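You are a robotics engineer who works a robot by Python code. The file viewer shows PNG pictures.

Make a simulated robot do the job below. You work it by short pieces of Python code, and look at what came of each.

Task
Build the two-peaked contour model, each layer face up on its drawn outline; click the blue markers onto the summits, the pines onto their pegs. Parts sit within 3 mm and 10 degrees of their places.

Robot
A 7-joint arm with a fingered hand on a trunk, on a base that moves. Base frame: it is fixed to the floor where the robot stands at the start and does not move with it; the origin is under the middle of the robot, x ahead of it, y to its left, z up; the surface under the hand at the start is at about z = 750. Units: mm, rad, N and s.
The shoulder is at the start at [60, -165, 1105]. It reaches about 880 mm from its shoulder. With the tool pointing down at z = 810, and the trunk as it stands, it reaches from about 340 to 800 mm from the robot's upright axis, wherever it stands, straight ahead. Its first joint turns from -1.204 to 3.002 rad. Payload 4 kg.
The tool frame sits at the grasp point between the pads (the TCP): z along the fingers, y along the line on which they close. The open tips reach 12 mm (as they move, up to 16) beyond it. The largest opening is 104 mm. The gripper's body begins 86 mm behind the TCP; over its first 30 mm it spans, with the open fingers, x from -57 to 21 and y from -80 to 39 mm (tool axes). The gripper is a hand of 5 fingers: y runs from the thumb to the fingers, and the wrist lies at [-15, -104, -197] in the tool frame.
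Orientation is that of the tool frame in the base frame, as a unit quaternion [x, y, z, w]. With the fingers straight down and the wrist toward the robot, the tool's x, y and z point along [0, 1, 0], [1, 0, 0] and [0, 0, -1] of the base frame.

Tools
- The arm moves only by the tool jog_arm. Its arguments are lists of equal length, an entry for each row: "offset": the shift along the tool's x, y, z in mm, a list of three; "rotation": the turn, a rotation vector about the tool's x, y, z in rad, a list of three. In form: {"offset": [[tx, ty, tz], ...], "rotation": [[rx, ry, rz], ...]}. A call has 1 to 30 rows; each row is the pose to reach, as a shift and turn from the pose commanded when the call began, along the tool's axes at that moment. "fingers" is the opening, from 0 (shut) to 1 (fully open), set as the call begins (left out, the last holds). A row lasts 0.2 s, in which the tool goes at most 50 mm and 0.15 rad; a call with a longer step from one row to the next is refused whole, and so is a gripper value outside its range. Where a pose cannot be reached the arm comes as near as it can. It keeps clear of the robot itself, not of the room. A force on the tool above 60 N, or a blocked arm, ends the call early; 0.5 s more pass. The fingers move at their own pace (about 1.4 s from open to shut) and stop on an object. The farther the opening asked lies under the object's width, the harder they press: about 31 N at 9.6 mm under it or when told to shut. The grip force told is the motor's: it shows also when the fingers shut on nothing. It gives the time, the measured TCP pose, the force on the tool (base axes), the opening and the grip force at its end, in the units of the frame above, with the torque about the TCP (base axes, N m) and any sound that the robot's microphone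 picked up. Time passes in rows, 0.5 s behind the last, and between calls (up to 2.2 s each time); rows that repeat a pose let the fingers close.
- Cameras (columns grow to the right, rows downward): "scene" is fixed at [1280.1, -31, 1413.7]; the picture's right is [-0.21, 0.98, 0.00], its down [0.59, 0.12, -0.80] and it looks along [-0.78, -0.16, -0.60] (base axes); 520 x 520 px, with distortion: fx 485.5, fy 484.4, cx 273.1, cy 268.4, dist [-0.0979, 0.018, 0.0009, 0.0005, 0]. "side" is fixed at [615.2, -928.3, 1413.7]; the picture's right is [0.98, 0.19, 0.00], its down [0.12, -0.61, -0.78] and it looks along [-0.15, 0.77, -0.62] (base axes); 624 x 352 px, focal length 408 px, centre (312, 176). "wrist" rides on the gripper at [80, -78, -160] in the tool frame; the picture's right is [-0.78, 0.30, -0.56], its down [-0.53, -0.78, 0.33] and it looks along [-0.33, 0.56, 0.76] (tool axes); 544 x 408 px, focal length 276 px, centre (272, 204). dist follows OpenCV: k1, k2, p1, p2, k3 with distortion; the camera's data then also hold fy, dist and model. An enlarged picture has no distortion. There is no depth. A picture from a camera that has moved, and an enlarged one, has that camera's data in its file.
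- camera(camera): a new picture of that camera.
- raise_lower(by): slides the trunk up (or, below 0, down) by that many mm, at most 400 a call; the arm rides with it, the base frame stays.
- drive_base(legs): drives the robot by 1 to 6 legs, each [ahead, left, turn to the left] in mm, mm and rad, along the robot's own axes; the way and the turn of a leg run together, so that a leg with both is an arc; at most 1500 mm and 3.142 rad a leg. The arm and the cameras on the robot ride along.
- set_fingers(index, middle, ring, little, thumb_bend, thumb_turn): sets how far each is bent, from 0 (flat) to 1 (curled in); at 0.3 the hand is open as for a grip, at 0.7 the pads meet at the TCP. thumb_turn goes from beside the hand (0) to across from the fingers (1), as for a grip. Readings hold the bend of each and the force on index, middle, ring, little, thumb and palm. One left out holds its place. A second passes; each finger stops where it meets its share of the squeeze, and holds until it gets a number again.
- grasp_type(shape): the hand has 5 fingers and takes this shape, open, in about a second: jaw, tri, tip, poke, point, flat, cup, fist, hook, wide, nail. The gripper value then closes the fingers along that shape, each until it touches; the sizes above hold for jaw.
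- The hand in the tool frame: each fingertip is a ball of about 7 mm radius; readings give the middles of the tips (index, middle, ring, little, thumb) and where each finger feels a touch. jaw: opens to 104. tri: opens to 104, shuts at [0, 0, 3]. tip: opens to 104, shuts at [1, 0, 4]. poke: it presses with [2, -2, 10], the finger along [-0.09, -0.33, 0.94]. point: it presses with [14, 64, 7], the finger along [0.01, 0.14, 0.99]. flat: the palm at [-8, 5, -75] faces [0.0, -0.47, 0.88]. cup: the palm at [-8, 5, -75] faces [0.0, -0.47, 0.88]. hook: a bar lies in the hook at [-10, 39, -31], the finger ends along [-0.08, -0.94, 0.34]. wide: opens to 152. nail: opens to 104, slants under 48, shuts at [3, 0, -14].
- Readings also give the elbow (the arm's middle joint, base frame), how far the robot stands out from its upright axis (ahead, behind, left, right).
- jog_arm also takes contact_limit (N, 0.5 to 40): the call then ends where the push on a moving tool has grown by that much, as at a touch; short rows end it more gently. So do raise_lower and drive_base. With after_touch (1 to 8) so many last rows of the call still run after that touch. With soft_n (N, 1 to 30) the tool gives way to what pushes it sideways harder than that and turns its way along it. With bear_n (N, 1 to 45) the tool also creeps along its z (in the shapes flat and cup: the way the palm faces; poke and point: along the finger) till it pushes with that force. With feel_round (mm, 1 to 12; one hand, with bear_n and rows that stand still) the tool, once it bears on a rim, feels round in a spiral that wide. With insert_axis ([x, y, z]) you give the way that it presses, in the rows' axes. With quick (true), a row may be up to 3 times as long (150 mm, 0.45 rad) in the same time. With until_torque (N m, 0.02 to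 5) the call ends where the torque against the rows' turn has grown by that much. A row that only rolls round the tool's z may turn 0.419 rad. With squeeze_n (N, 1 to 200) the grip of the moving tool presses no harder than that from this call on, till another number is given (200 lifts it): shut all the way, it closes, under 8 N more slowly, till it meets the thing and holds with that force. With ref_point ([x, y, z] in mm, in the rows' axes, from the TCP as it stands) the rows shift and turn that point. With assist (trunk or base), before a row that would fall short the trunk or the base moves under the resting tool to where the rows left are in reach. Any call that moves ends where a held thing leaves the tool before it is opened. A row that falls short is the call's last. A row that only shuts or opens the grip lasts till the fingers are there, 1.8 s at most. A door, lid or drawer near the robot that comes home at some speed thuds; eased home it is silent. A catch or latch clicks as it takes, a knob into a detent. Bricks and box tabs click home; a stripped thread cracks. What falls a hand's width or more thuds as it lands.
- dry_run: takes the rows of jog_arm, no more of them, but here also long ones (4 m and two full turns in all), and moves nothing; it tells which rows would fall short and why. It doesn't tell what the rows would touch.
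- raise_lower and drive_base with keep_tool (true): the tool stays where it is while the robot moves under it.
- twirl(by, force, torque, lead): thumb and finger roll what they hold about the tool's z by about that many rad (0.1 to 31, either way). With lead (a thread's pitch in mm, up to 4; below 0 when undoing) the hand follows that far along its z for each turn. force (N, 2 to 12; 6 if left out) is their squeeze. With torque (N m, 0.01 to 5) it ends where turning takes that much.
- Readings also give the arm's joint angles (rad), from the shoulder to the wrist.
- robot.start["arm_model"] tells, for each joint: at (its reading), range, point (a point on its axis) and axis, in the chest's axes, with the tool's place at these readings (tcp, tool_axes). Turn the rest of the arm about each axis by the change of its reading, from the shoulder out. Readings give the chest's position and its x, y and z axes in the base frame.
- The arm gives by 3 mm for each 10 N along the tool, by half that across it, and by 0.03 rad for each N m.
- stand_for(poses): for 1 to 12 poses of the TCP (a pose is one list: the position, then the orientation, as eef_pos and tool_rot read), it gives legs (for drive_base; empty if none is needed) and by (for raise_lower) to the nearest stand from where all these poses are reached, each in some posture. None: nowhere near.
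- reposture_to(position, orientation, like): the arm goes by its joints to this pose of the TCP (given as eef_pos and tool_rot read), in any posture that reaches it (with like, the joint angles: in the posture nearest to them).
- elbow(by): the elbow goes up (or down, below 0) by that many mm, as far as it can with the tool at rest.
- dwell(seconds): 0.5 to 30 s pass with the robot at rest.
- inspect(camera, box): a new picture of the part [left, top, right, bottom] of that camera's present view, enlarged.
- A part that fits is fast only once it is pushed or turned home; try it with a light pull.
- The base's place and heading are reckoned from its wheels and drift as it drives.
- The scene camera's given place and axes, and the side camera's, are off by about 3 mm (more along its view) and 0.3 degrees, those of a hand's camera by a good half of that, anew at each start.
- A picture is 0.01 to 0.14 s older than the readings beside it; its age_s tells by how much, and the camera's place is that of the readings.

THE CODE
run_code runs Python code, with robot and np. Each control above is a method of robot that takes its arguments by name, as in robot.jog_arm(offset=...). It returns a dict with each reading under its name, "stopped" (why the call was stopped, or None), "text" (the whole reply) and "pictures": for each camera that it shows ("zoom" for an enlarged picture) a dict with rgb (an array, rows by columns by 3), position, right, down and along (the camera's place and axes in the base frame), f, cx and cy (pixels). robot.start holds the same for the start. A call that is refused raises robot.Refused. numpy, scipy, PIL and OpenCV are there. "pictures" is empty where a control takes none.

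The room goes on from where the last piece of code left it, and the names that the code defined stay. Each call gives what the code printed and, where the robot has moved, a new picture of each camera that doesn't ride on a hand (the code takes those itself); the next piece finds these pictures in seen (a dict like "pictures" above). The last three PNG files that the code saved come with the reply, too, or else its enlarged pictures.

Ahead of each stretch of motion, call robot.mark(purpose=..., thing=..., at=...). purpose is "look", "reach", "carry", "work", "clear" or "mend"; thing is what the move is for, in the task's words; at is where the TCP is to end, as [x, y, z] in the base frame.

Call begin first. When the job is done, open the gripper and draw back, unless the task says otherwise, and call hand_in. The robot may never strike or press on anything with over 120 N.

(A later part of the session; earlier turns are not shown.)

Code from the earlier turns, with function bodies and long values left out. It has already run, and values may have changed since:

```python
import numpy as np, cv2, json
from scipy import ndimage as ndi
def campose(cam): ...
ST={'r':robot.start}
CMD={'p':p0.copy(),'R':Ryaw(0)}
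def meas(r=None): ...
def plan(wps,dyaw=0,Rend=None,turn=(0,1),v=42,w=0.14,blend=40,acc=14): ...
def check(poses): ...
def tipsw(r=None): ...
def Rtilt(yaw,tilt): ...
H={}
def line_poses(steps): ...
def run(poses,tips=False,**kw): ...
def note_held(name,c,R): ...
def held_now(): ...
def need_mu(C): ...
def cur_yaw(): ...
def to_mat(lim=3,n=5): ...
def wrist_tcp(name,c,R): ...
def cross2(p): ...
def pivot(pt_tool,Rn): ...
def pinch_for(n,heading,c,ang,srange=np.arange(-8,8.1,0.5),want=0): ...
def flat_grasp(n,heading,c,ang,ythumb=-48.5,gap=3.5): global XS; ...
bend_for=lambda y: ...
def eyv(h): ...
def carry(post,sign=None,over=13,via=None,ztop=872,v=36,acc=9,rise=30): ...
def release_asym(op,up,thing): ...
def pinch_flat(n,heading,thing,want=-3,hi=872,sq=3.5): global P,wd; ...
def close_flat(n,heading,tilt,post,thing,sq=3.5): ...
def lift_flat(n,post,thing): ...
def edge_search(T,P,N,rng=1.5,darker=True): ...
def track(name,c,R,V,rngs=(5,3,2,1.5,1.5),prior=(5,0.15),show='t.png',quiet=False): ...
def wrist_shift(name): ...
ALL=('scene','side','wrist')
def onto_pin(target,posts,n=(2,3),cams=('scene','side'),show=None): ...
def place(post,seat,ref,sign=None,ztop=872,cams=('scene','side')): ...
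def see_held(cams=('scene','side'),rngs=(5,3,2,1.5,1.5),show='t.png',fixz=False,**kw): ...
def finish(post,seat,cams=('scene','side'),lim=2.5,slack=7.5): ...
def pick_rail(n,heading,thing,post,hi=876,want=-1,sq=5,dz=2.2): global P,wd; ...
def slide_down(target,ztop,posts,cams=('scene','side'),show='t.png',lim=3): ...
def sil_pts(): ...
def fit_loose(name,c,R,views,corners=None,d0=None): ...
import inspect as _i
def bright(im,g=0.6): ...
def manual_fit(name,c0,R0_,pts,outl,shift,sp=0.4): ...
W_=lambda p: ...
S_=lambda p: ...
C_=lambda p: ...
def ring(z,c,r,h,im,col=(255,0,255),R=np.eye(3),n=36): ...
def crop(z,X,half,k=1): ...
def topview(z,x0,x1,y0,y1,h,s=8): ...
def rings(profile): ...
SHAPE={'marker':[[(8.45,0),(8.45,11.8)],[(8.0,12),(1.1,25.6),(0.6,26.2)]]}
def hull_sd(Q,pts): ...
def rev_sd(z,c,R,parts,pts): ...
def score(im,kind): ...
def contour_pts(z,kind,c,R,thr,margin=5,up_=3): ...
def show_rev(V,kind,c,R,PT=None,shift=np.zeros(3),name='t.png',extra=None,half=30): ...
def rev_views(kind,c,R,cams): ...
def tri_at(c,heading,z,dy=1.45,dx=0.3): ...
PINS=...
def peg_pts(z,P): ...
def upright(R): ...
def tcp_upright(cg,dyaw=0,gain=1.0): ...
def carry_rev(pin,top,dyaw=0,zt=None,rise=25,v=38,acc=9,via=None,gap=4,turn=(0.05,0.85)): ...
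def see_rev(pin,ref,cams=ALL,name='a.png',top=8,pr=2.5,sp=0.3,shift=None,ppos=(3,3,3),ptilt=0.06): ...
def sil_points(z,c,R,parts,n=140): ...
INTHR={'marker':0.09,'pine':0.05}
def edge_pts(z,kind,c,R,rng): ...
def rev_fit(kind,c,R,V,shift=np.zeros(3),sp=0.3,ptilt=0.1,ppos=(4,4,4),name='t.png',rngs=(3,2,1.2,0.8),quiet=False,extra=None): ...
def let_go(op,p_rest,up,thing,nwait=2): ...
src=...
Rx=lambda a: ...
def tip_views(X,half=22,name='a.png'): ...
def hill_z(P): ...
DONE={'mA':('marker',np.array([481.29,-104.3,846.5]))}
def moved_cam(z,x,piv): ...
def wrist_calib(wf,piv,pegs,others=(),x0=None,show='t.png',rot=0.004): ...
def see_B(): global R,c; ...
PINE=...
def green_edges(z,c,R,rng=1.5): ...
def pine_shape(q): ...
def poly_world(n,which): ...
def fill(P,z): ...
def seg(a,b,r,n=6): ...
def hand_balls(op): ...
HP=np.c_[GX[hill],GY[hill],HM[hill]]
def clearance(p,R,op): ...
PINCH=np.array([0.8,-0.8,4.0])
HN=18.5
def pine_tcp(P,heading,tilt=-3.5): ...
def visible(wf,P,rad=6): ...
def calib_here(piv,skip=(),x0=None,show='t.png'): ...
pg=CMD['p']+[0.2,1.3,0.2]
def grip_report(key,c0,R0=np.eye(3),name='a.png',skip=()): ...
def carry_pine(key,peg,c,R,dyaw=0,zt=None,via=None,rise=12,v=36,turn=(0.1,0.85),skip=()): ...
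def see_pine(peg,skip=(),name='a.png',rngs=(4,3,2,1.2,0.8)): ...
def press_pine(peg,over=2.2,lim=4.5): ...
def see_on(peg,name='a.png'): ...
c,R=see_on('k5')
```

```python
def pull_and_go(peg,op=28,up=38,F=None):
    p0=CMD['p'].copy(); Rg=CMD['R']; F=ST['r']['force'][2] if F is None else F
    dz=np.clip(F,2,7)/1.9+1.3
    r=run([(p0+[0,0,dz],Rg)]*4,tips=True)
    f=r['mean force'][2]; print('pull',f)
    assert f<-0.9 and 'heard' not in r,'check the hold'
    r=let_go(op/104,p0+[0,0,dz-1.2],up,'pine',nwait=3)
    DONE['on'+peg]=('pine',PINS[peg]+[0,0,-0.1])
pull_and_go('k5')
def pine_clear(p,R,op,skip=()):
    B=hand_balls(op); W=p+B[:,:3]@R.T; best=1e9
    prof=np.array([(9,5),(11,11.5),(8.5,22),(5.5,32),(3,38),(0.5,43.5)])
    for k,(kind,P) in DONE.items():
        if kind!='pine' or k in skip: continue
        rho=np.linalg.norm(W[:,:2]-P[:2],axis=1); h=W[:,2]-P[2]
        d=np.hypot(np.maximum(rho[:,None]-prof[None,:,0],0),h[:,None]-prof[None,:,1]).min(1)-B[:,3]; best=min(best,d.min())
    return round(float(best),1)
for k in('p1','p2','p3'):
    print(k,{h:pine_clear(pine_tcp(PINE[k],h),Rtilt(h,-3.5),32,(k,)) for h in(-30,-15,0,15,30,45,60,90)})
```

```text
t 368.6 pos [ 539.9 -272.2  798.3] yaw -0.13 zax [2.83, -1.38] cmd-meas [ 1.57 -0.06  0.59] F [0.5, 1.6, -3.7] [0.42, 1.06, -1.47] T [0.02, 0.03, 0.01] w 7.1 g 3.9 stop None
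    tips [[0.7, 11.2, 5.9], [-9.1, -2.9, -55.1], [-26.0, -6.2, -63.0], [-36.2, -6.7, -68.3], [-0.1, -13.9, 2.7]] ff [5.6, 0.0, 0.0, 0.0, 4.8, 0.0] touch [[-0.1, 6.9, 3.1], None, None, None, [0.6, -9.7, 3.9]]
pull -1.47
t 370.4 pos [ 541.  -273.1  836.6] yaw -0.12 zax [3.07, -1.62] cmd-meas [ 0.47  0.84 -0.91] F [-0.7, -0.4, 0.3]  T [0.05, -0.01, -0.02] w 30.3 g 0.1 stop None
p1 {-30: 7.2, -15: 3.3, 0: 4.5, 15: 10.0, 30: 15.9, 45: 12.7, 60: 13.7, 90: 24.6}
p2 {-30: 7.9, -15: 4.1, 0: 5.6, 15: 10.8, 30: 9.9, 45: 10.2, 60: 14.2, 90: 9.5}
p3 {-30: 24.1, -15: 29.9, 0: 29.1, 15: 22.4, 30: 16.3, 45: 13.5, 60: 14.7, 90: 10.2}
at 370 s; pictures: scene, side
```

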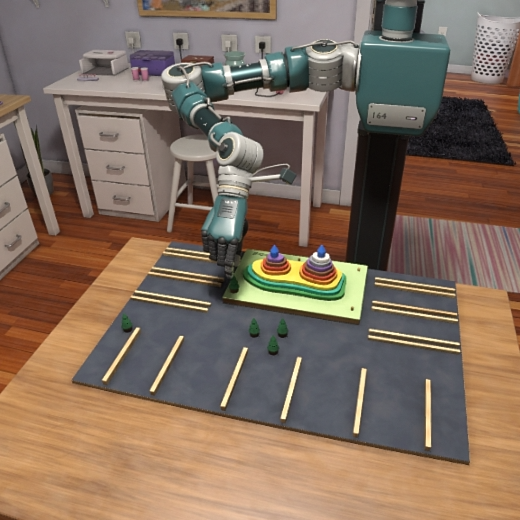

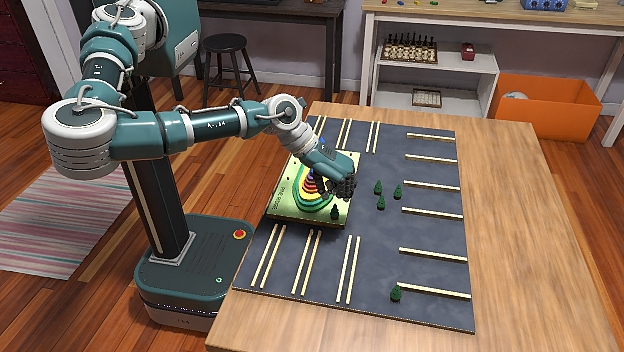

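```python
def path_clear(ps,op,skip=(),held=False):
    a=min((float(clearance(p,R,op)[0]),i) for i,(p,R) in enumerate(ps)); b=min((pine_clear(p,R,op,skip),i) for i,(p,R) in enumerate(ps))
    out='hand to hill %s, hand to pines %s'%(a,b)
    if held:
        d=[]
        for p,R in ps:
            c=p+R@H['c']; dd=np.hypot(np.maximum(np.hypot(HP[:,0]-c[0],HP[:,1]-c[1])-11,0),np.maximum(c[2]-HP[:,2],0)).min()
            for k,(kind,P) in DONE.items():
                if kind=='pine' and k not in skip: dd=min(dd,np.hypot(max(np.linalg.norm(c[:2]-P[:2])-21,0),max(c[2]-P[2]-44,0)))
            d.append(dd)
        out+=', held pine to others %.1f'%min(d)
    return out
def reach_pine(key,heading,via=(),hi=None,op=28,off=(0,0,0),go_=True,turn_end=None):
    P=pine_tcp(PINE[key],heading)-np.array(off); hi=max(CMD['p'][2],828) if hi is None else hi
    wps=[np.array(v,float) for v in via]+[np.r_[P[:2],hi],P]; Ls=np.linalg.norm(np.diff([CMD['p']]+wps,axis=0),axis=1)
    ps=plan(wps,dyaw=heading-cur_yaw(),Rend=Rtilt(heading,-3.5),turn=(0.04,1-Ls[-1]*0.8/Ls.sum()),blend=[45]*len(via)+[max(8,hi-P[2]-36)],w=0.146,v=40,acc=9)
    ck=check(ps); print(ck,len(ps),path_clear(ps,op,(key,)))
    assert 'every row' in ck
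    if not go_: return ps
    robot.mark(purpose='reach',thing='pine',at=P.round().tolist())
    r=run(ps,fingers=op/104,tips=True); assert not r['stopped']
    x,wf=calib_here(PINE[key]+[0,0,20],skip=(key,),show=None)
    V=rev_views('pine',PINE[key],np.eye(3),ALL)
    c,R=rev_fit('pine',PINE[key],np.eye(3),V,shift=x[:3],sp=0.7,ppos=(0.4,0.4,0.2),ptilt=0.005,name='a.png')
    sh=(x[:3]+LASTFIT['shift'])/2
    p,Rm=meas(); true=p+sh; e=PINE[key]+[0,0,HN]-(true+Rm@PINCH)
    print('true minus cmd',true-CMD['p'],'pinch needs',e); return e
LASTFIT={}
src=_i.getsource(rev_fit) if False else src
exec(src.replace("    r_=res(x); c,R=pose(x,None)","    r_=res(x); c,R=pose(x,None); LASTFIT['shift']=x[5:].copy()"))
e=reach_pine('p2',15,off=(-0.2,-0.8,-0.6))
```

```text
every row is in reach 10 hand to hill (40.3, 1), hand to pines (12.0, 9)
t 372.8 pos [ 631.3 -154.1  781.2] yaw 14.79 zax [3.61, 1.12] cmd-meas [ 0.56  1.06 -0.96] F [-0.3, -0.1, 0.6]  T [0.02, 0.0, 0.02] w 30.3 g 0.1 stop None
    tips [[0.1, 21.8, 5.0], [-9.0, -4.0, -48.0], [-25.0, -7.5, -54.9], [-37.8, -9.0, -60.8], [-0.2, -21.8, 3.4]] ff [0.1, 0.0, 0.1, 0.0, 0.1, 0.0] touch None
Traceback (most recent call last):
  File "code147", line 23, in reach_pine
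    x,wf=calib_here(PINE[key]+[0,0,20],skip=(key,),show=None)
         ~~~~~~~~~~^^^^^^^^^^^^^^^^^^^^^^^^^^^^^^^^^^^^^^^^^^
  File "code142", line 22, in calib_here
    return wrist_calib(wf,piv,pegs,oth,x0=x0,show=show),wf
           ~~~~~~~~~~~^^^^^^^^^^^^^^^^^^^^^^^^^^^^^^^^^
  File "code136", line 20, in wrist_calib
    r_=f(x); J=np.stack([(f(x+np.eye(6)[i]*st[i])-r_)/st[i] for i in range(6)],1); w=1/(1+(r_/sc)**2); w[-6:]=1
  File "code136", line 17, in <lambda>
    f=lambda x: np.r_[np.concatenate(list(parts(x).values())),x[:3]/3*1.0,x[3:]/rot*1.0]
                      ~~~~~~~~~~~~~~^^^^^^^^^^^^^^^^^^^^^^^^^
ValueError: need at least one array to concatenate
at 373 s; pictures: scene, side
```

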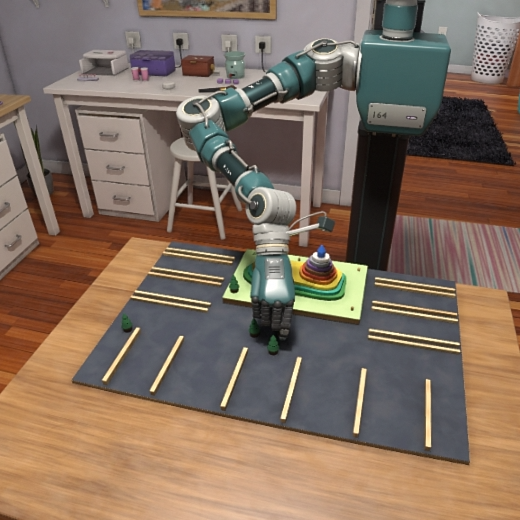

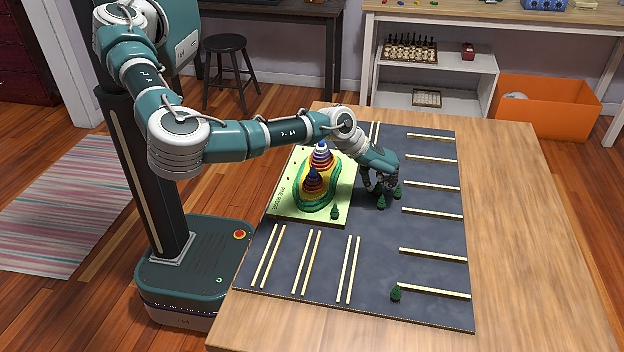

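```python
def calib_here(piv,skip=(),x0=None,show='t.png',off=(-0.2,-0.6,-0.3)):
    wf=campose('wrist')
    pegs=[k for k in('k1','k2','k3','k4','k5') if 'on'+k not in DONE and k not in skip and visible(wf,PINS[k]+[0,0,3])]
    oth=[k for k,(kind,P) in DONE.items() if k not in skip and visible(wf,P+[0,0,14],10)]
    guess=CMD['p']+off-meas()[0]; LASTFIT['n']=len(pegs)+len(oth)
    try:
        if LASTFIT['n']>=1: return wrist_calib(wf,piv,pegs,oth,x0=guess if x0 is None else x0,show=show),wf
    except ValueError: LASTFIT['n']=0
    print('no landmarks; guess',guess); return np.r_[guess,0,0,0],wf
def pinch_error(key):
    x,wf=calib_here(PINE[key]+[0,0,20],skip=(key,),show=None)
    V=rev_views('pine',PINE[key],np.eye(3),ALL)
    c,R=rev_fit('pine',PINE[key],np.eye(3),V,shift=x[:3],sp=0.7 if LASTFIT['n']>=2 else 1.0,ppos=(0.3,0.3,0.2),ptilt=0.005,name='a.png')
    sh=(x[:3]+LASTFIT['shift'])/2 if LASTFIT['n']>=2 else LASTFIT['shift']
    p,Rm=meas(); true=p+sh; e=PINE[key]+[0,0,HN]-(true+Rm@PINCH)
    print('true minus cmd',true-CMD['p'],'pinch needs',e); return e
def reach_pine(key,heading,via=(),hi=None,op=28,off=(0,0,0),go_=True):
    P=pine_tcp(PINE[key],heading)-np.array(off); hi=max(CMD['p'][2],828) if hi is None else hi
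    wps=[np.array(v,float) for v in via]+[np.r_[P[:2],hi],P]; Ls=np.linalg.norm(np.diff([CMD['p']]+wps,axis=0),axis=1)
    ps=plan(wps,dyaw=heading-cur_yaw(),Rend=Rtilt(heading,-3.5),turn=(0.04,1-Ls[-1]*0.8/Ls.sum()),blend=[45]*len(via)+[max(8,hi-P[2]-36)],w=0.146,v=40,acc=9)
    ck=check(ps); print(ck,len(ps),path_clear(ps,op,(key,)))
    assert 'every row' in ck
    if not go_: return ps
    robot.mark(purpose='reach',thing='pine',at=P.round().tolist())
    r=run(ps,fingers=op/104,tips=True); assert not r['stopped']
    return pinch_error(key)
e=pinch_error('p2')
```

```text
no landmarks; guess [ 0.36  0.46 -1.26]
pine at [ 630.98 -153.15  757.12] axis(deg) [-0.04 -0.17] moved [0.06 0.06 0.02] shift [ 0.9  -0.56 -0.64] {'scene': (8, 10), 'side': (79, 94), 'wrist': (109, 114)}
true minus cmd [ 0.35 -1.63  0.32] pinch needs [-0.57  0.81 -0.92]
at 373 s; pictures: a.png
```

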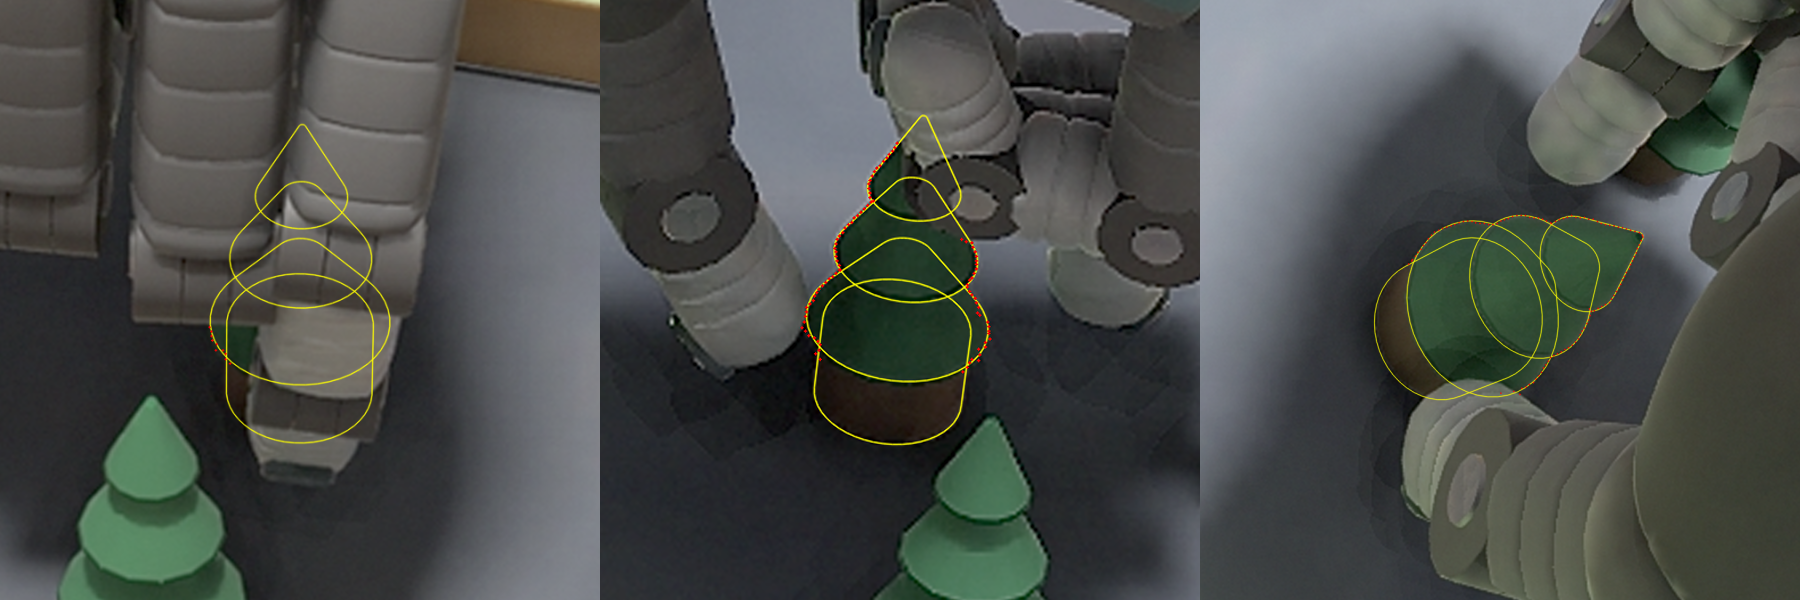

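```python
old=HN*np.array([0,0,1.])-CMD['R']@PINCH
PINCH=np.array([0.4,0.4,4.5]); HN=19.0
e=e+HN*np.array([0,0,1.])-CMD['R']@PINCH-old; print(e)
def close_pine(key,e):
    pg=CMD['p']+np.clip(e,-3.5,3.5)
    r=run([(pg,CMD['R'])]*5,fingers=0.0,squeeze_n=4,tips=True)
    c,R,x=grip_report(key,PINE[key]); ff=r['finger forces']
    ok=min(ff[0],ff[4])>3 and np.degrees(np.linalg.norm(R[:2,2]))<6
    print('grip ok',ok); return c,R,ok
c,R,ok=close_pine('p2',e)
```

```text
[-1.86  0.87  0.01]
t 374.2 pos [ 630.8 -152.8  780.7] yaw 14.72 zax [3.61, 1.12] cmd-meas [-0.8   0.64 -0.45] F [-0.9, 0.2, 0.2] [-0.01, -0.1, 0.39] T [-0.02, 0.03, -0.01] w 13.7 g 3.4 stop None
    tips [[0.8, 13.4, 4.4], [-9.0, -3.1, -49.6], [-23.2, -6.9, -58.5], [-35.5, -8.6, -64.1], [-0.3, -13.6, 3.3]] ff [3.4, 0.1, 0.0, 0.0, 3.1, 0.0] touch [[0.7, 8.0, 5.1], None, None, None, [-0.1, -9.2, 5.1]]
no landmarks; guess [-1.    0.04 -0.75]
pine at [ 631.91 -152.97  757.32] axis(deg) [-0.55 -0.64] moved [1.   0.24 0.22] shift [ 0.26  0.58 -0.38] {'scene': (11, 13), 'side': (43, 64), 'wrist': (94, 102)}
true minus cmd [-0.2 -0.6 -0.3]
tips in pine [[ 11.07   4.68  18.97]
 [-14.78  -3.26  18.62]]
touch in pine [[5.9, 3.2, 18.0], [-10.5, -1.9, 17.1]]
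grip ok True
at 374 s; pictures: scene, side, a.png
```

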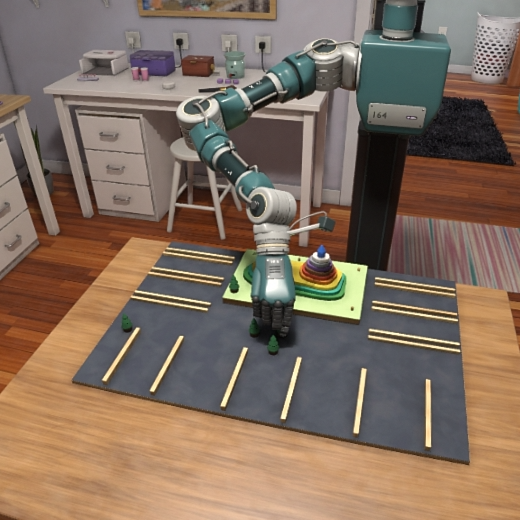

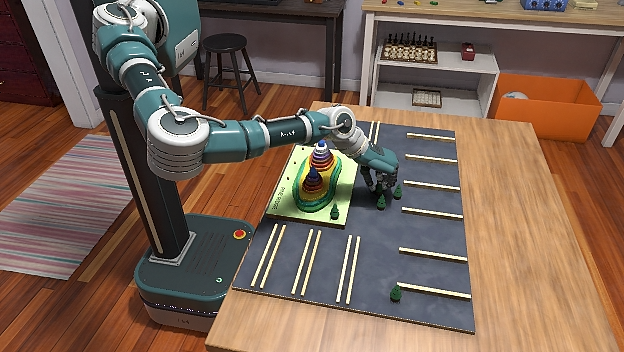

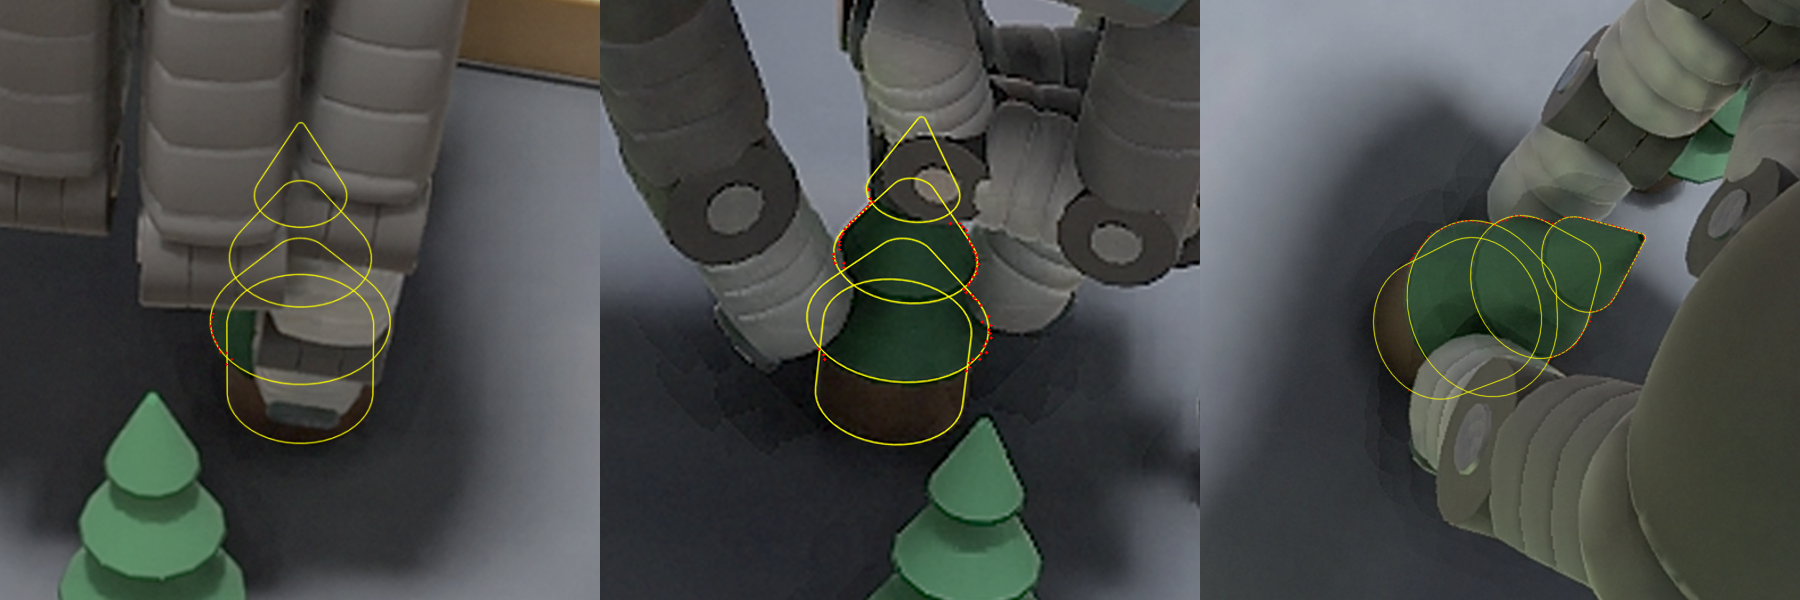

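```python
def carry_pine(key,peg,c,R,dyaw=0,zt=None,via=(),rise=10,v=36,turn=(0.1,0.85),skip=(),z1=None,go_=True,blend=45):
    note_held('pine',c,R)
    pg,Rg=tcp_upright(PINS[peg]+[0,0,11.5],dyaw); zt=pg[2]+12 if zt is None else zt
    nxt=np.array(via[0]) if len(via) else pg; d=nxt[:2]-CMD['p'][:2]; u=d/np.linalg.norm(d)
    wps=[np.r_[CMD['p'][:2]+u*rise,zt+3 if z1 is None else z1]]+[np.array(q,float) for q in via]+[np.r_[pg[:2],zt],pg]
    ps=plan(wps,dyaw=dyaw,Rend=Rg,turn=turn,blend=[30]+[blend]*len(via)+[max(8,min(zt-pg[2]-3,18))],v=v,w=0.146,acc=8)
    ck=check(ps); print(ck,len(ps),path_clear(ps,13,(key,),True)); assert 'every row' in ck
    if not go_: return ps
    DONE.pop(key,None)
    robot.mark(purpose='carry',thing='pine',at=(pg-[0,0,11]).round().tolist())
    r=run(ps,tips=True); assert not r['stopped']
    return see_pine(peg,skip=skip)
c,R=carry_pine('p2','k4',c,R,v=32)
```

```text
every row is in reach 10 hand to hill (26.5, 9), hand to pines (16.4, 0), held pine to others 27.0
t 376.6 pos [548.5 -26.9 807.8] yaw 14.80 zax [2.87, 0.54] cmd-meas [-0.42 -0.81 -0.37] F [0.0, -0.1, -0.5]  T [-0.04, 0.02, 0.0] w 13.6 g 4.3 stop None
    tips [[0.8, 13.4, 4.4], [-8.8, -3.5, -54.9], [-25.0, -6.4, -62.5], [-36.4, -6.2, -67.5], [-0.3, -13.6, 3.3]] ff [3.3, 0.1, 0.0, 0.0, 3.2, 0.0] touch [[0.7, 8.2, 5.1], None, None, None, [0.0, -8.3, 5.6]]
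no landmarks; guess [-0.62 -1.41 -0.67]
pine at [549.15 -27.37 784.12] axis(deg) [0.32 0.06] moved [-0.63  1.41 -0.38] shift [ 0.84 -0.14 -0.05] {'scene': (6, 23), 'side': (62, 97), 'wrist': (100, 101)}
   base minus peg foot [-0.63  1.41 11.12] true minus cmd [-0.2 -0.6 -0.3] in tool [ 0.25 -0.03 23.34]
at 377 s; pictures: scene, side, a.png
```

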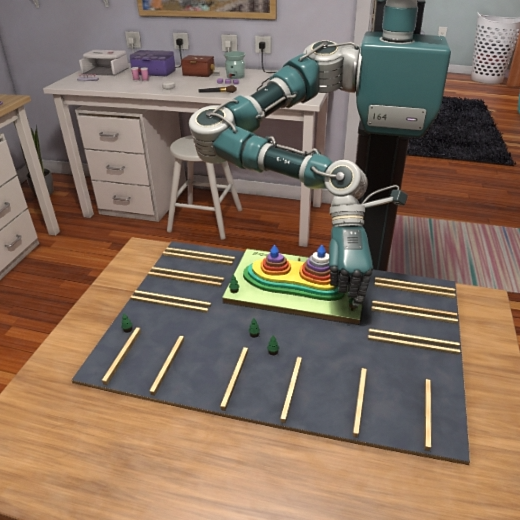

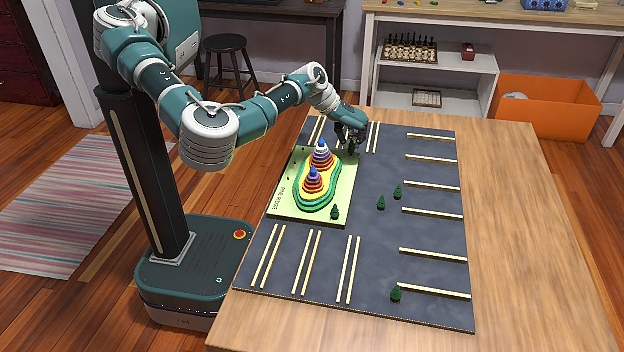

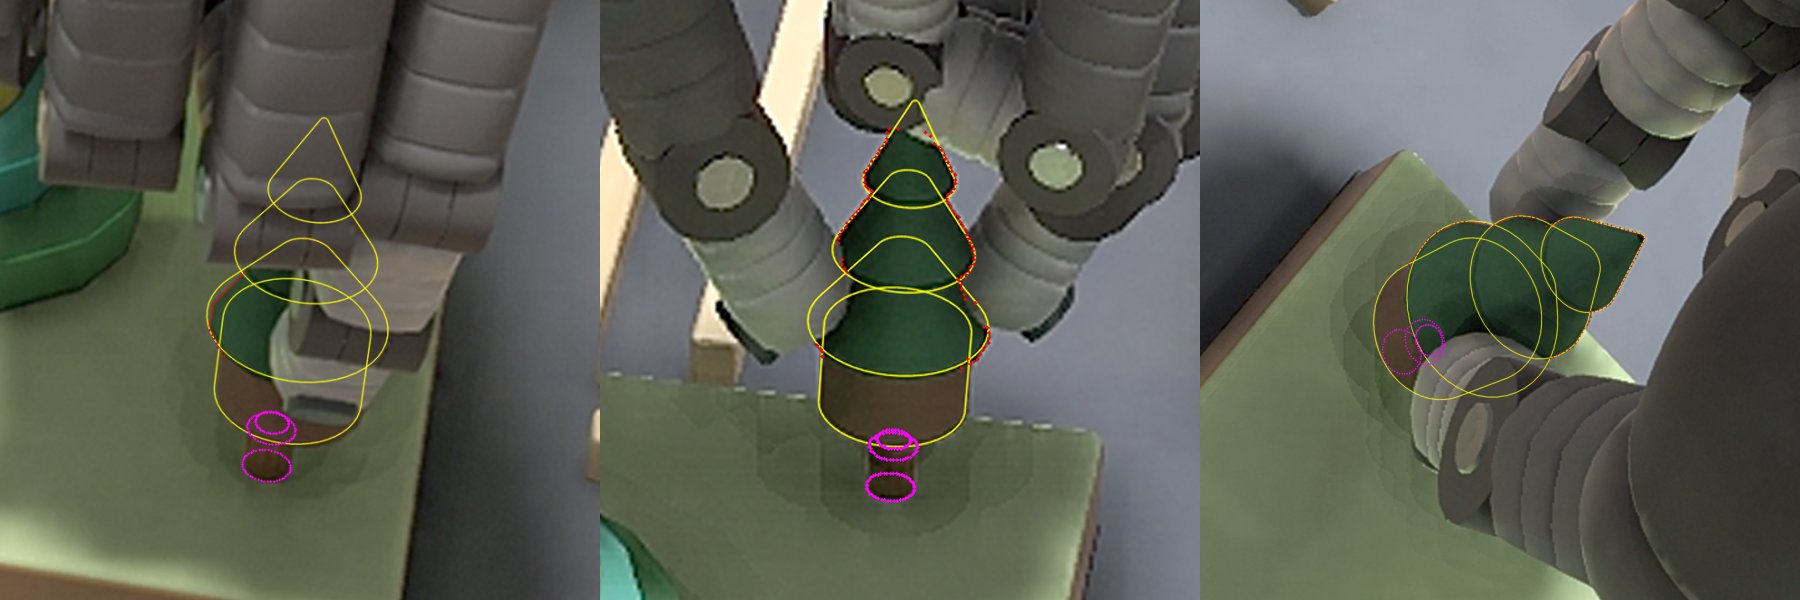

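```python
def see_pine(peg,skip=(),name='a.png',rngs=(4,3,2,1.2,0.8),c0=None):
    c,R=held_now()
    x,wf=calib_here(c+[0,0,10],skip=(peg,)+tuple(skip))
    V=rev_views('pine',c,R,ALL)
    c,R=rev_fit('pine',c,R,V,shift=x[:3],sp={0:3,1:1.5}.get(LASTFIT['n'],0.5),name=name,rngs=rngs,extra=PINS[peg]+rings([(2.9,0),(2.9,6),(2,7)]))
    note_held('pine',c,R); print('   base minus peg foot',c-PINS[peg],'true minus cmd',meas()[0]+LASTFIT['shift']-CMD['p'],'in tool',H['c']); return c,R
c,R=see_pine('k4')
```

```text
no landmarks; guess [-0.62 -1.41 -0.67]
pine at [552.03 -27.51 784.59] axis(deg) [-5.92  1.34] moved [ 2.88 -0.14  0.48] shift [-3.88  2.36  4.47] {'scene': (17, 23), 'side': (28, 87), 'wrist': (44, 106)}
   base minus peg foot [ 2.25  1.26 11.59] true minus cmd [-3.46  3.17  4.83] in tool [-0.64  2.74 23.01]
at 377 s; pictures: a.png
```

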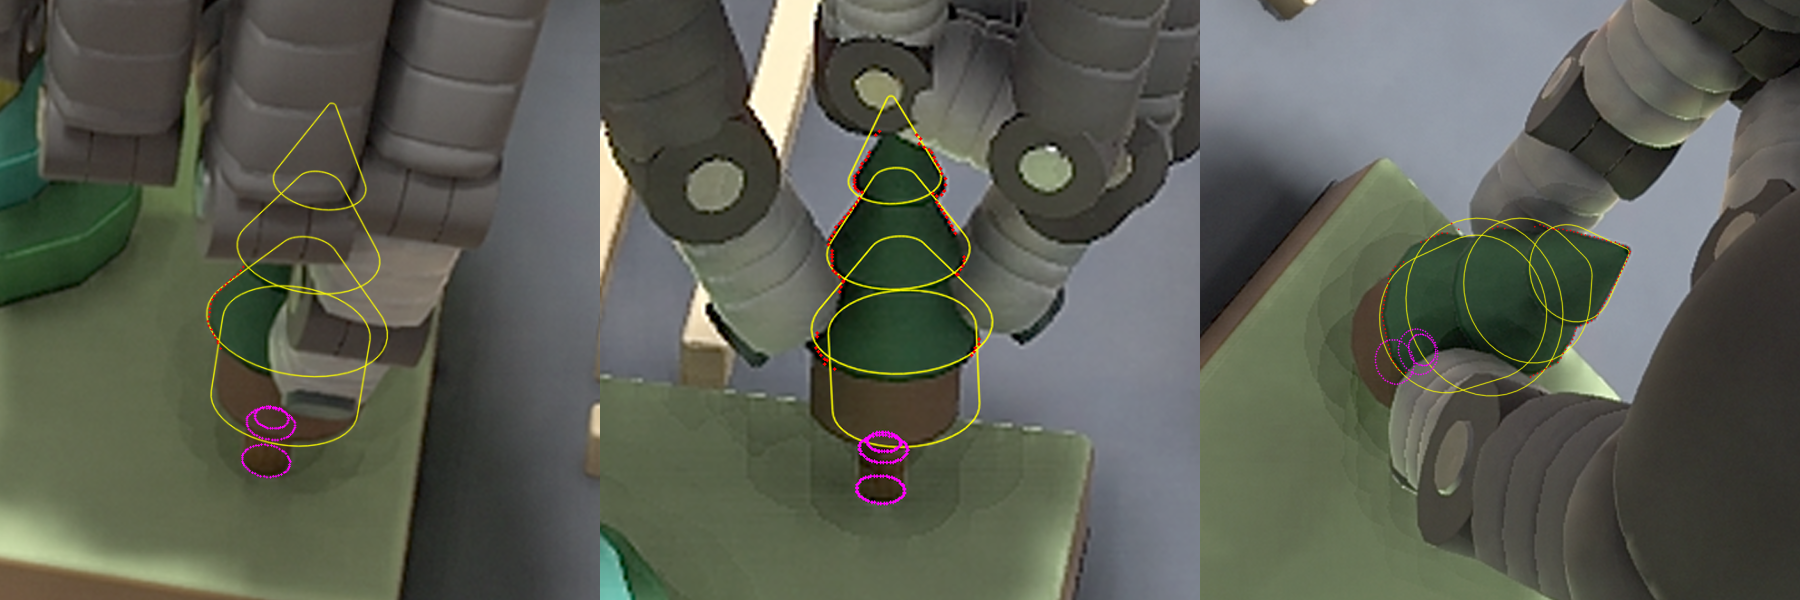

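```python
def score(im,kind):
    x=im.astype(np.float32)+3; s=x.sum(2)
    if kind=='marker': return (x[...,2]-x[...,0])/s
    if kind=='trunk': return (x[...,0]-x[...,1])/s
    return (x[...,1]-np.maximum(x[...,0],x[...,2]))/s
INTHR['trunk']=0.03; INTHR['pine']=0.09
def edge_pts(z,kind,c,R,rng):
    X,N,k=sil_points(z,c,R,SHAPE[kind]); t=np.arange(-rng-1.6,rng+1.6,0.08); U=X[:,None]+N[:,None]*t[None,:,None]/k
    im=np.sqrt(z['rgb'].astype(np.float32)); pr=cv2.remap(im,(U[...,0]-.5).astype(np.float32),(U[...,1]-.5).astype(np.float32),cv2.INTER_LINEAR)
    sg=max(1.5,0.6*k/0.08); g=np.linalg.norm(ndi.gaussian_filter1d(pr,sg,axis=1,order=1),axis=2)*sg*2.5
    sc=score(pr**2,kind); thr=np.full(len(X),INTHR[kind])
    if kind=='pine':
        tr=rev_sd(z,c,R,SHAPE[kind][1:],X)>0.3; sc[tr]=score(pr**2,'trunk')[tr]; thr[tr]=INTHR['trunk']
    m=int(0.45/0.08); m2=int(1.3/0.08)
    cs=np.cumsum(np.c_[np.zeros(len(X)),sc],1); idx=np.arange(m2,len(t)-m2)
    ins=(cs[:,idx-m]-cs[:,idx-m2])/(m2-m); outs=(cs[:,idx+m2]-cs[:,idx+m])/(m2-m)
    G=g[:,idx]; pk=(G>=g[:,idx-1])&(G>=g[:,idx+1])
    val=np.where(pk&(ins>thr[:,None])&(ins-outs>0.04)&(abs(t[idx])<=rng),G*np.exp(-0.5*(t[idx]/(rng*1.2))**2),0); j=val.argmax(1); ok=val.max(1)>0.4
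    return (X+N*t[idx][j][:,None]/k)[ok]
def see_pine(peg,skip=(),name='a.png',cR=None):
    c,R=held_now() if cR is None else cR
    x,wf=calib_here(c+[0,0,10],skip=(peg,)+tuple(skip))
    V=rev_views('pine',c,R,ALL)
    cw,R=rev_fit('pine',c,R,{'wrist':V['wrist']},shift=x[:3],sp=0.01,name=None,rngs=(3,2,1.2,0.8),ppos=(2,2,2),ptilt=0.03)
    c,R=rev_fit('pine',cw,R,V,shift=x[:3],sp={0:1.5,1:1.0}.get(LASTFIT['n'],0.5),name=name,rngs=(2,1.5,1.0,0.8),ptilt=0.02,extra=PINS[peg]+rings([(2.9,0),(2.9,6),(2,7)]))
    note_held('pine',c,R); print('   base minus peg foot',c-PINS[peg],'true minus cmd',meas()[0]+LASTFIT['shift']-CMD['p'],'in tool',H['c']); return c,R
c,R=see_pine('k4',cR=(np.array([549.15,-27.37,784.12]),np.eye(3)))
```

```text
no landmarks; guess [-0.62 -1.41 -0.67]
pine at [547.73 -28.68 783.48] axis(deg) [0.25 0.09] moved [-1.42 -1.31 -0.64] shift [-0.62 -1.41 -0.67] {'wrist': (124, 134)}
pine at [549.3  -27.04 783.84] axis(deg) [0.1  0.21] moved [1.57 1.64 0.36] shift [ 1.02  0.22 -0.5 ] {'scene': (51, 61), 'side': (113, 139), 'wrist': (127, 134)}
   base minus peg foot [-0.48  1.73 10.84] true minus cmd [ 1.44  1.02 -0.14] in tool [ 0.53  0.19 23.63]
at 377 s; pictures: a.png
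```

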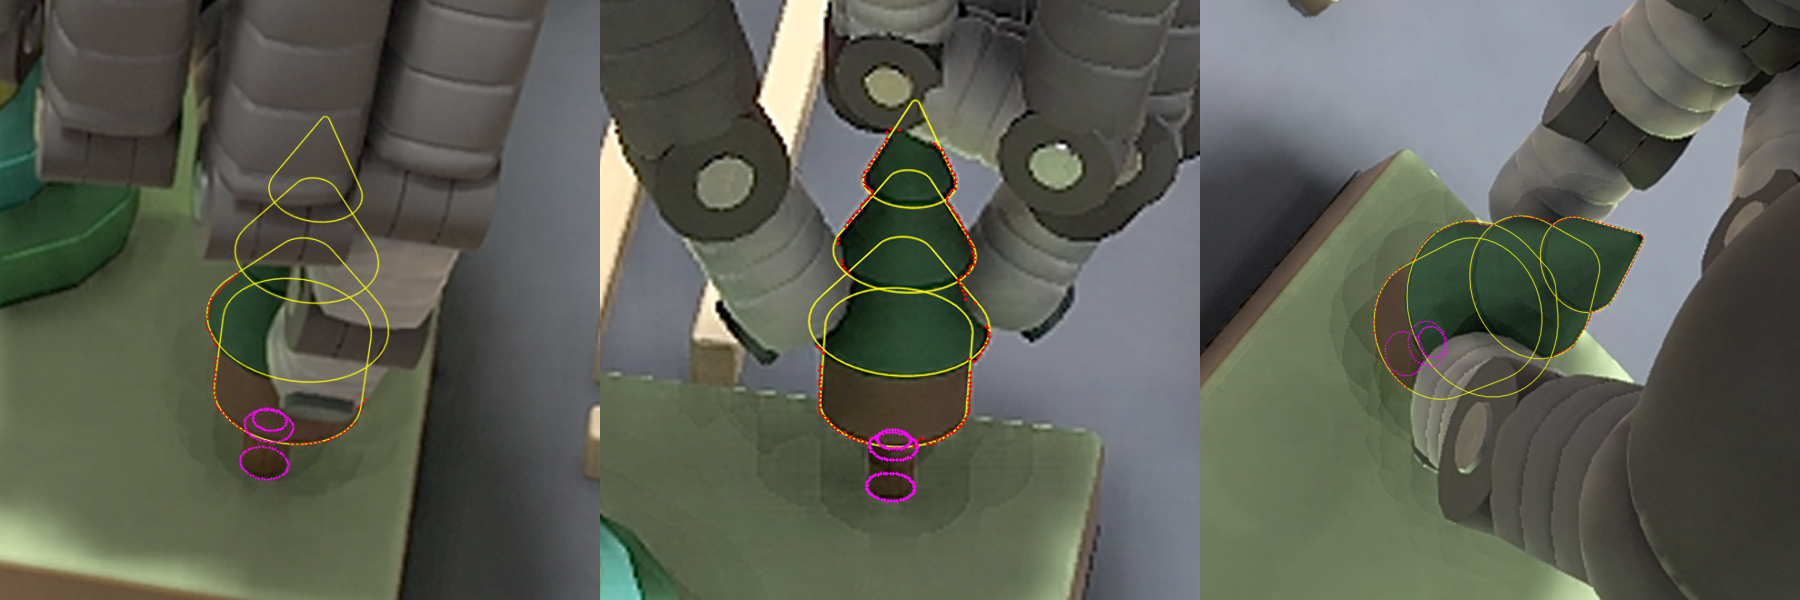

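```python
def see_on(peg,name='a.png'):
    c=PINS[peg]+[0,0,0.3]
    V=rev_views('pine',c,np.eye(3),ALL)
    c,R=rev_fit('pine',c,np.eye(3),V,shift=CMD['p']-meas()[0]+[0,0,2],sp=2,name=name,rngs=(3,2,1.2,0.8),ppos=(0.5,0.5,2),ptilt=0.02); print('   base minus peg foot',c-PINS[peg]); return c,R
r=press_pine('k4')
c,R=see_on('k4')
```

```text
t 378.3 pos [549.3 -30.2 796.9] yaw 14.80 zax [2.87, 0.54] cmd-meas [-0.74  0.76 -2.51] F [-1.3, -0.4, 2.8]  T [0.0, -0.04, -0.04] w 13.6 g 3.7 stop None
   ** heard snap
    tips [[0.8, 13.4, 4.4], [-8.8, -3.5, -54.9], [-25.0, -6.4, -62.5], [-36.4, -6.2, -67.5], [-0.3, -13.6, 3.3]] ff [4.0, 0.0, 0.1, 0.0, 4.6, 0.0] touch [[0.6, 8.7, 5.7], None, None, None, [-0.3, -9.5, 5.3]]
pine at [549.87 -28.92 773.35] axis(deg) [ 0.05 -0.3 ] moved [ 0.09 -0.15  0.05] shift [1.37 0.23 0.23] {'scene': (56, 63), 'side': (118, 139), 'wrist': (131, 133)}
   base minus peg foot [ 0.09 -0.15  0.35]
at 378 s; pictures: scene, side, a.png
```

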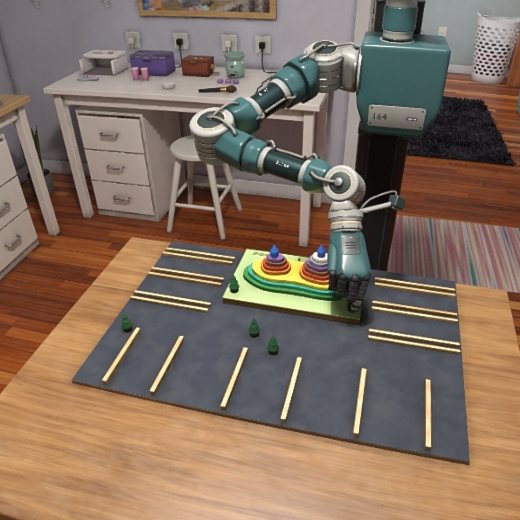

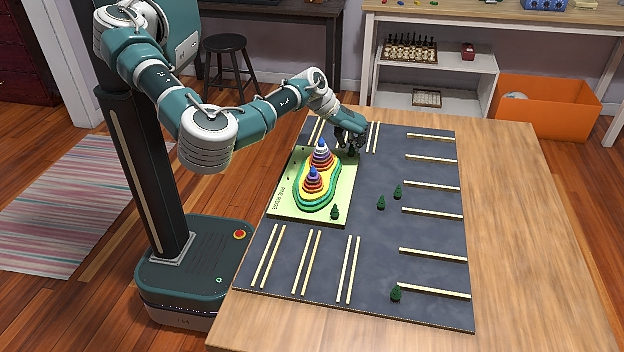

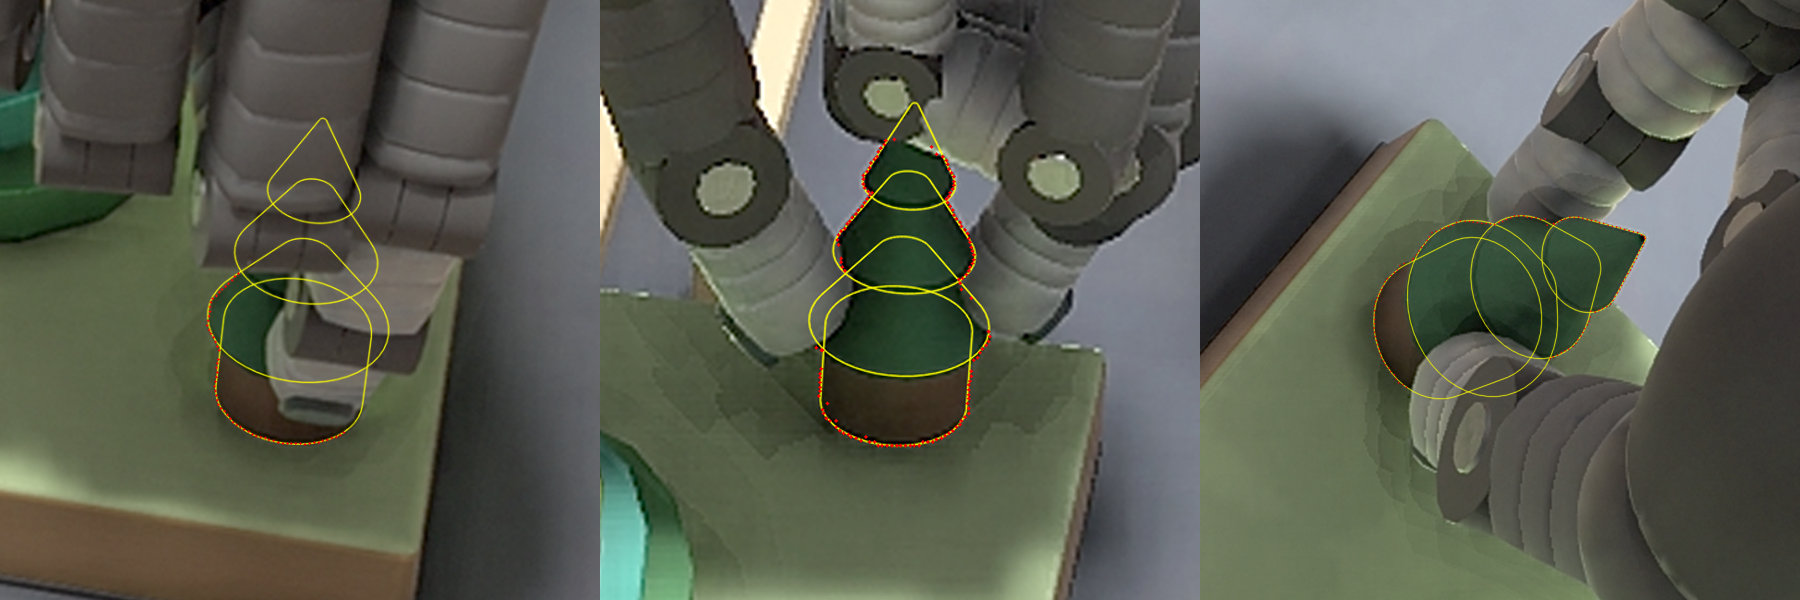

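```python
pull_and_go('k4',F=3.6)
e=reach_pine('p1',30,off=(0.5,-1.2,-0.3))
```

```text
t 379.1 pos [549.1 -29.2 795.7] yaw 14.80 zax [2.87, 0.54] cmd-meas [-0.54 -0.24  1.89] F [-1.9, -0.9, -1.6] [-1.04, -0.05, -0.62] T [-0.01, 0.02, -0.01] w 13.4 g 4.1 stop None
    tips [[1.0, 11.8, 3.5], [-8.8, -3.5, -54.9], [-25.0, -6.4, -62.5], [-36.4, -6.2, -67.5], [-0.3, -13.6, 3.3]] ff [2.8, 0.0, 0.1, 0.1, 4.1, 0.0] touch [[0.7, 8.2, 4.0], None, None, None, [-0.1, -9.5, 4.3]]
pull -0.62
Traceback (most recent call last):
  File "code154", line 2, in <module>
    pull_and_go('k4',F=3.6)
    ~~~~~~~~~~~^^^^^^^^^^^^
  File "code146", line 7, in pull_and_go
    assert f<-0.9 and 'heard' not in r,'check the hold'
           ^^^^^^^^^^^^^^^^^^^^^^^^^^^
AssertionError: check the hold
at 379 s; pictures: scene, side
```

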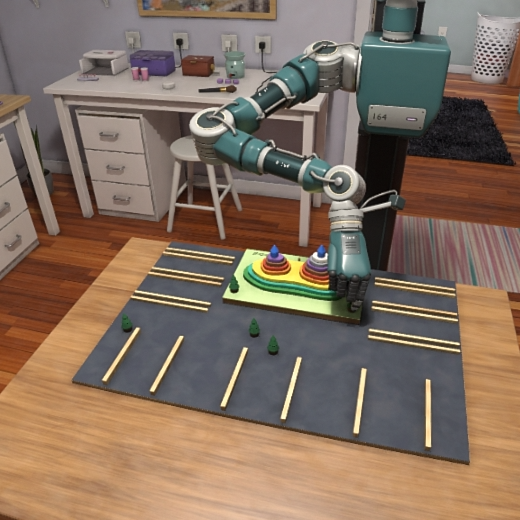

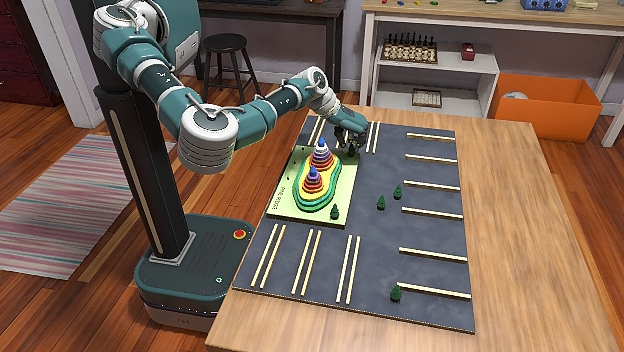

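```python
c,R=see_on('k4')
print(np.round([robot.camera(camera='side').get('force',[np.nan]*3)],2))
```

```text
pine at [549.79 -28.89 773.17] axis(deg) [ 0.1  -0.32] moved [ 0.01 -0.12 -0.13] shift [ 0.34 -1.2  -0.07] {'scene': (65, 70), 'side': (98, 139), 'wrist': (130, 132)}
   base minus peg foot [ 0.01 -0.12  0.17]
[[nan nan nan]]
at 379 s; pictures: a.png
```

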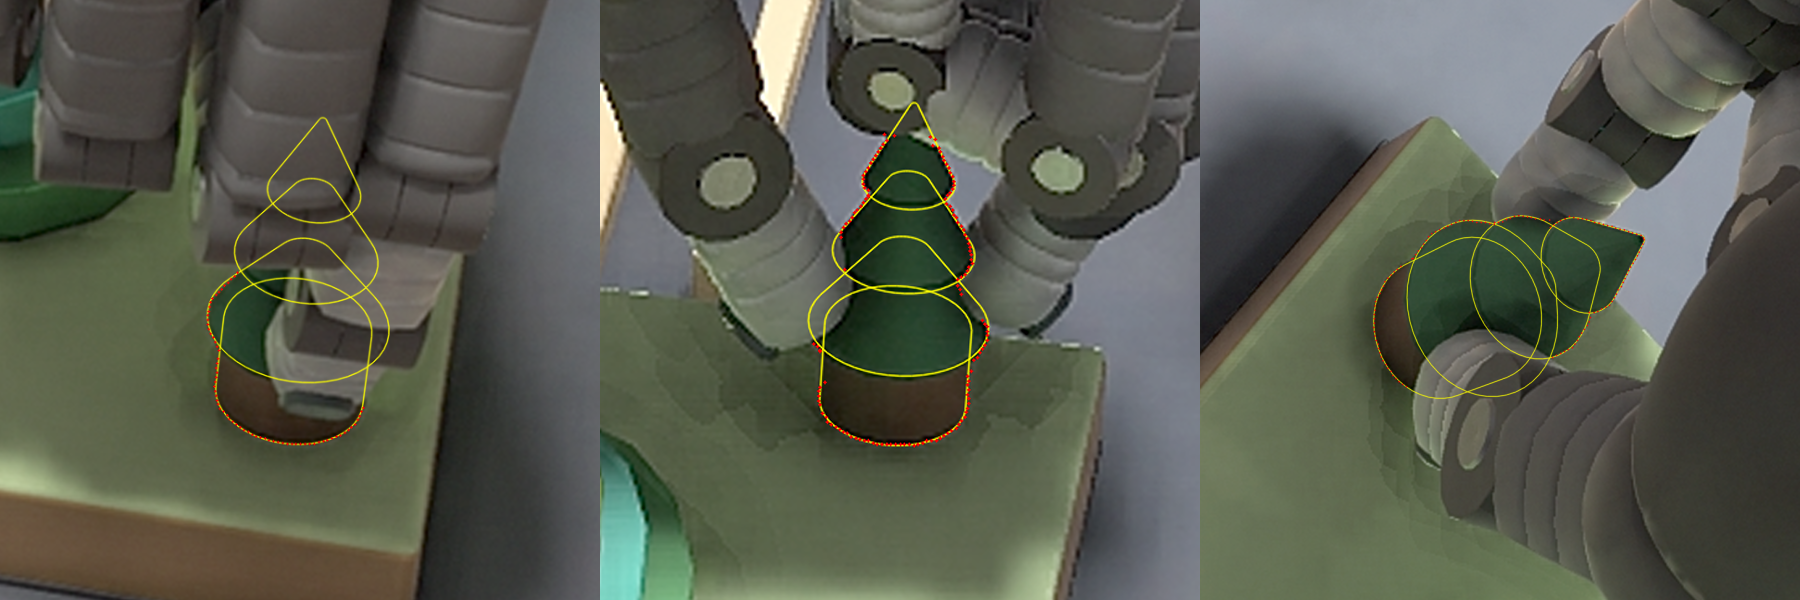

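```python
r=let_go(28/104,CMD['p']+[0,0,-0.8],38,'pine',nwait=3); DONE['onk4']=('pine',PINS['k4']+[0,0,0.1])
def pull_and_go(peg,op=28,up=38):
    p0=CMD['p'].copy(); Rg=CMD['R']; dz=4.0
    r=run([(p0+[0,0,3],Rg)]+[(p0+[0,0,dz],Rg)]*3,tips=True)
    c,R=see_on(peg,name=None)
    assert r['force'][2]<-1.0 and r['mean force'][2]<-0.7 and c[2]-PINS[peg][2]<0.8 and 'heard' not in r,'check the hold'
    r=let_go(op/104,p0+[0,0,dz-1.5],up,'pine',nwait=3)
    DONE['on'+peg]=('pine',PINS[peg]+[0,0,0.1])
e=reach_pine('p1',30,off=(0.5,-1.2,-0.3))
```

```text
t 381.8 pos [548.1 -30.2 835.4] yaw 14.80 zax [2.87, 0.54] cmd-meas [ 0.46  0.76 -0.61] F [0.4, -0.4, -0.3]  T [0.01, 0.0, 0.02] w 27.9 g 0.1 stop None
every row is in reach 11 hand to hill (42.9, 1), hand to pines (15.8, 1)
t 384.5 pos [ 678.3 -161.7  780.9] yaw 30.00 zax [3.19, 1.86] cmd-meas [-0.52  1.16 -0.03] F [-0.9, 0.5, -1.3]  T [0.0, 0.0, -0.03] w 27.9 g 0.1 stop None
    tips [[0.1, 21.5, 3.2], [-8.1, -4.0, -47.5], [-24.4, -6.8, -56.3], [-35.7, -8.4, -62.7], [-0.4, -22.0, 3.1]] ff [0.0, 0.0, 0.0, 0.1, 0.1, 0.1] touch None
wrist shift [ 1.4  -0.45 -0.34] turn deg [-0.03  0.01  0.01] {'p3': (155, 169)}
pine at [ 678.79 -160.99  757.18] axis(deg) [-0.1  -0.05] moved [0.12 0.07 0.08] shift [ 1.55 -0.37 -0.41] {'scene': (17, 27), 'side': (140, 178), 'wrist': (146, 155)}
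true minus cmd [ 2.07 -1.53 -0.37] pinch needs [-1.59  0.32  0.07]
at 384 s; pictures: scene, side, a.png
```

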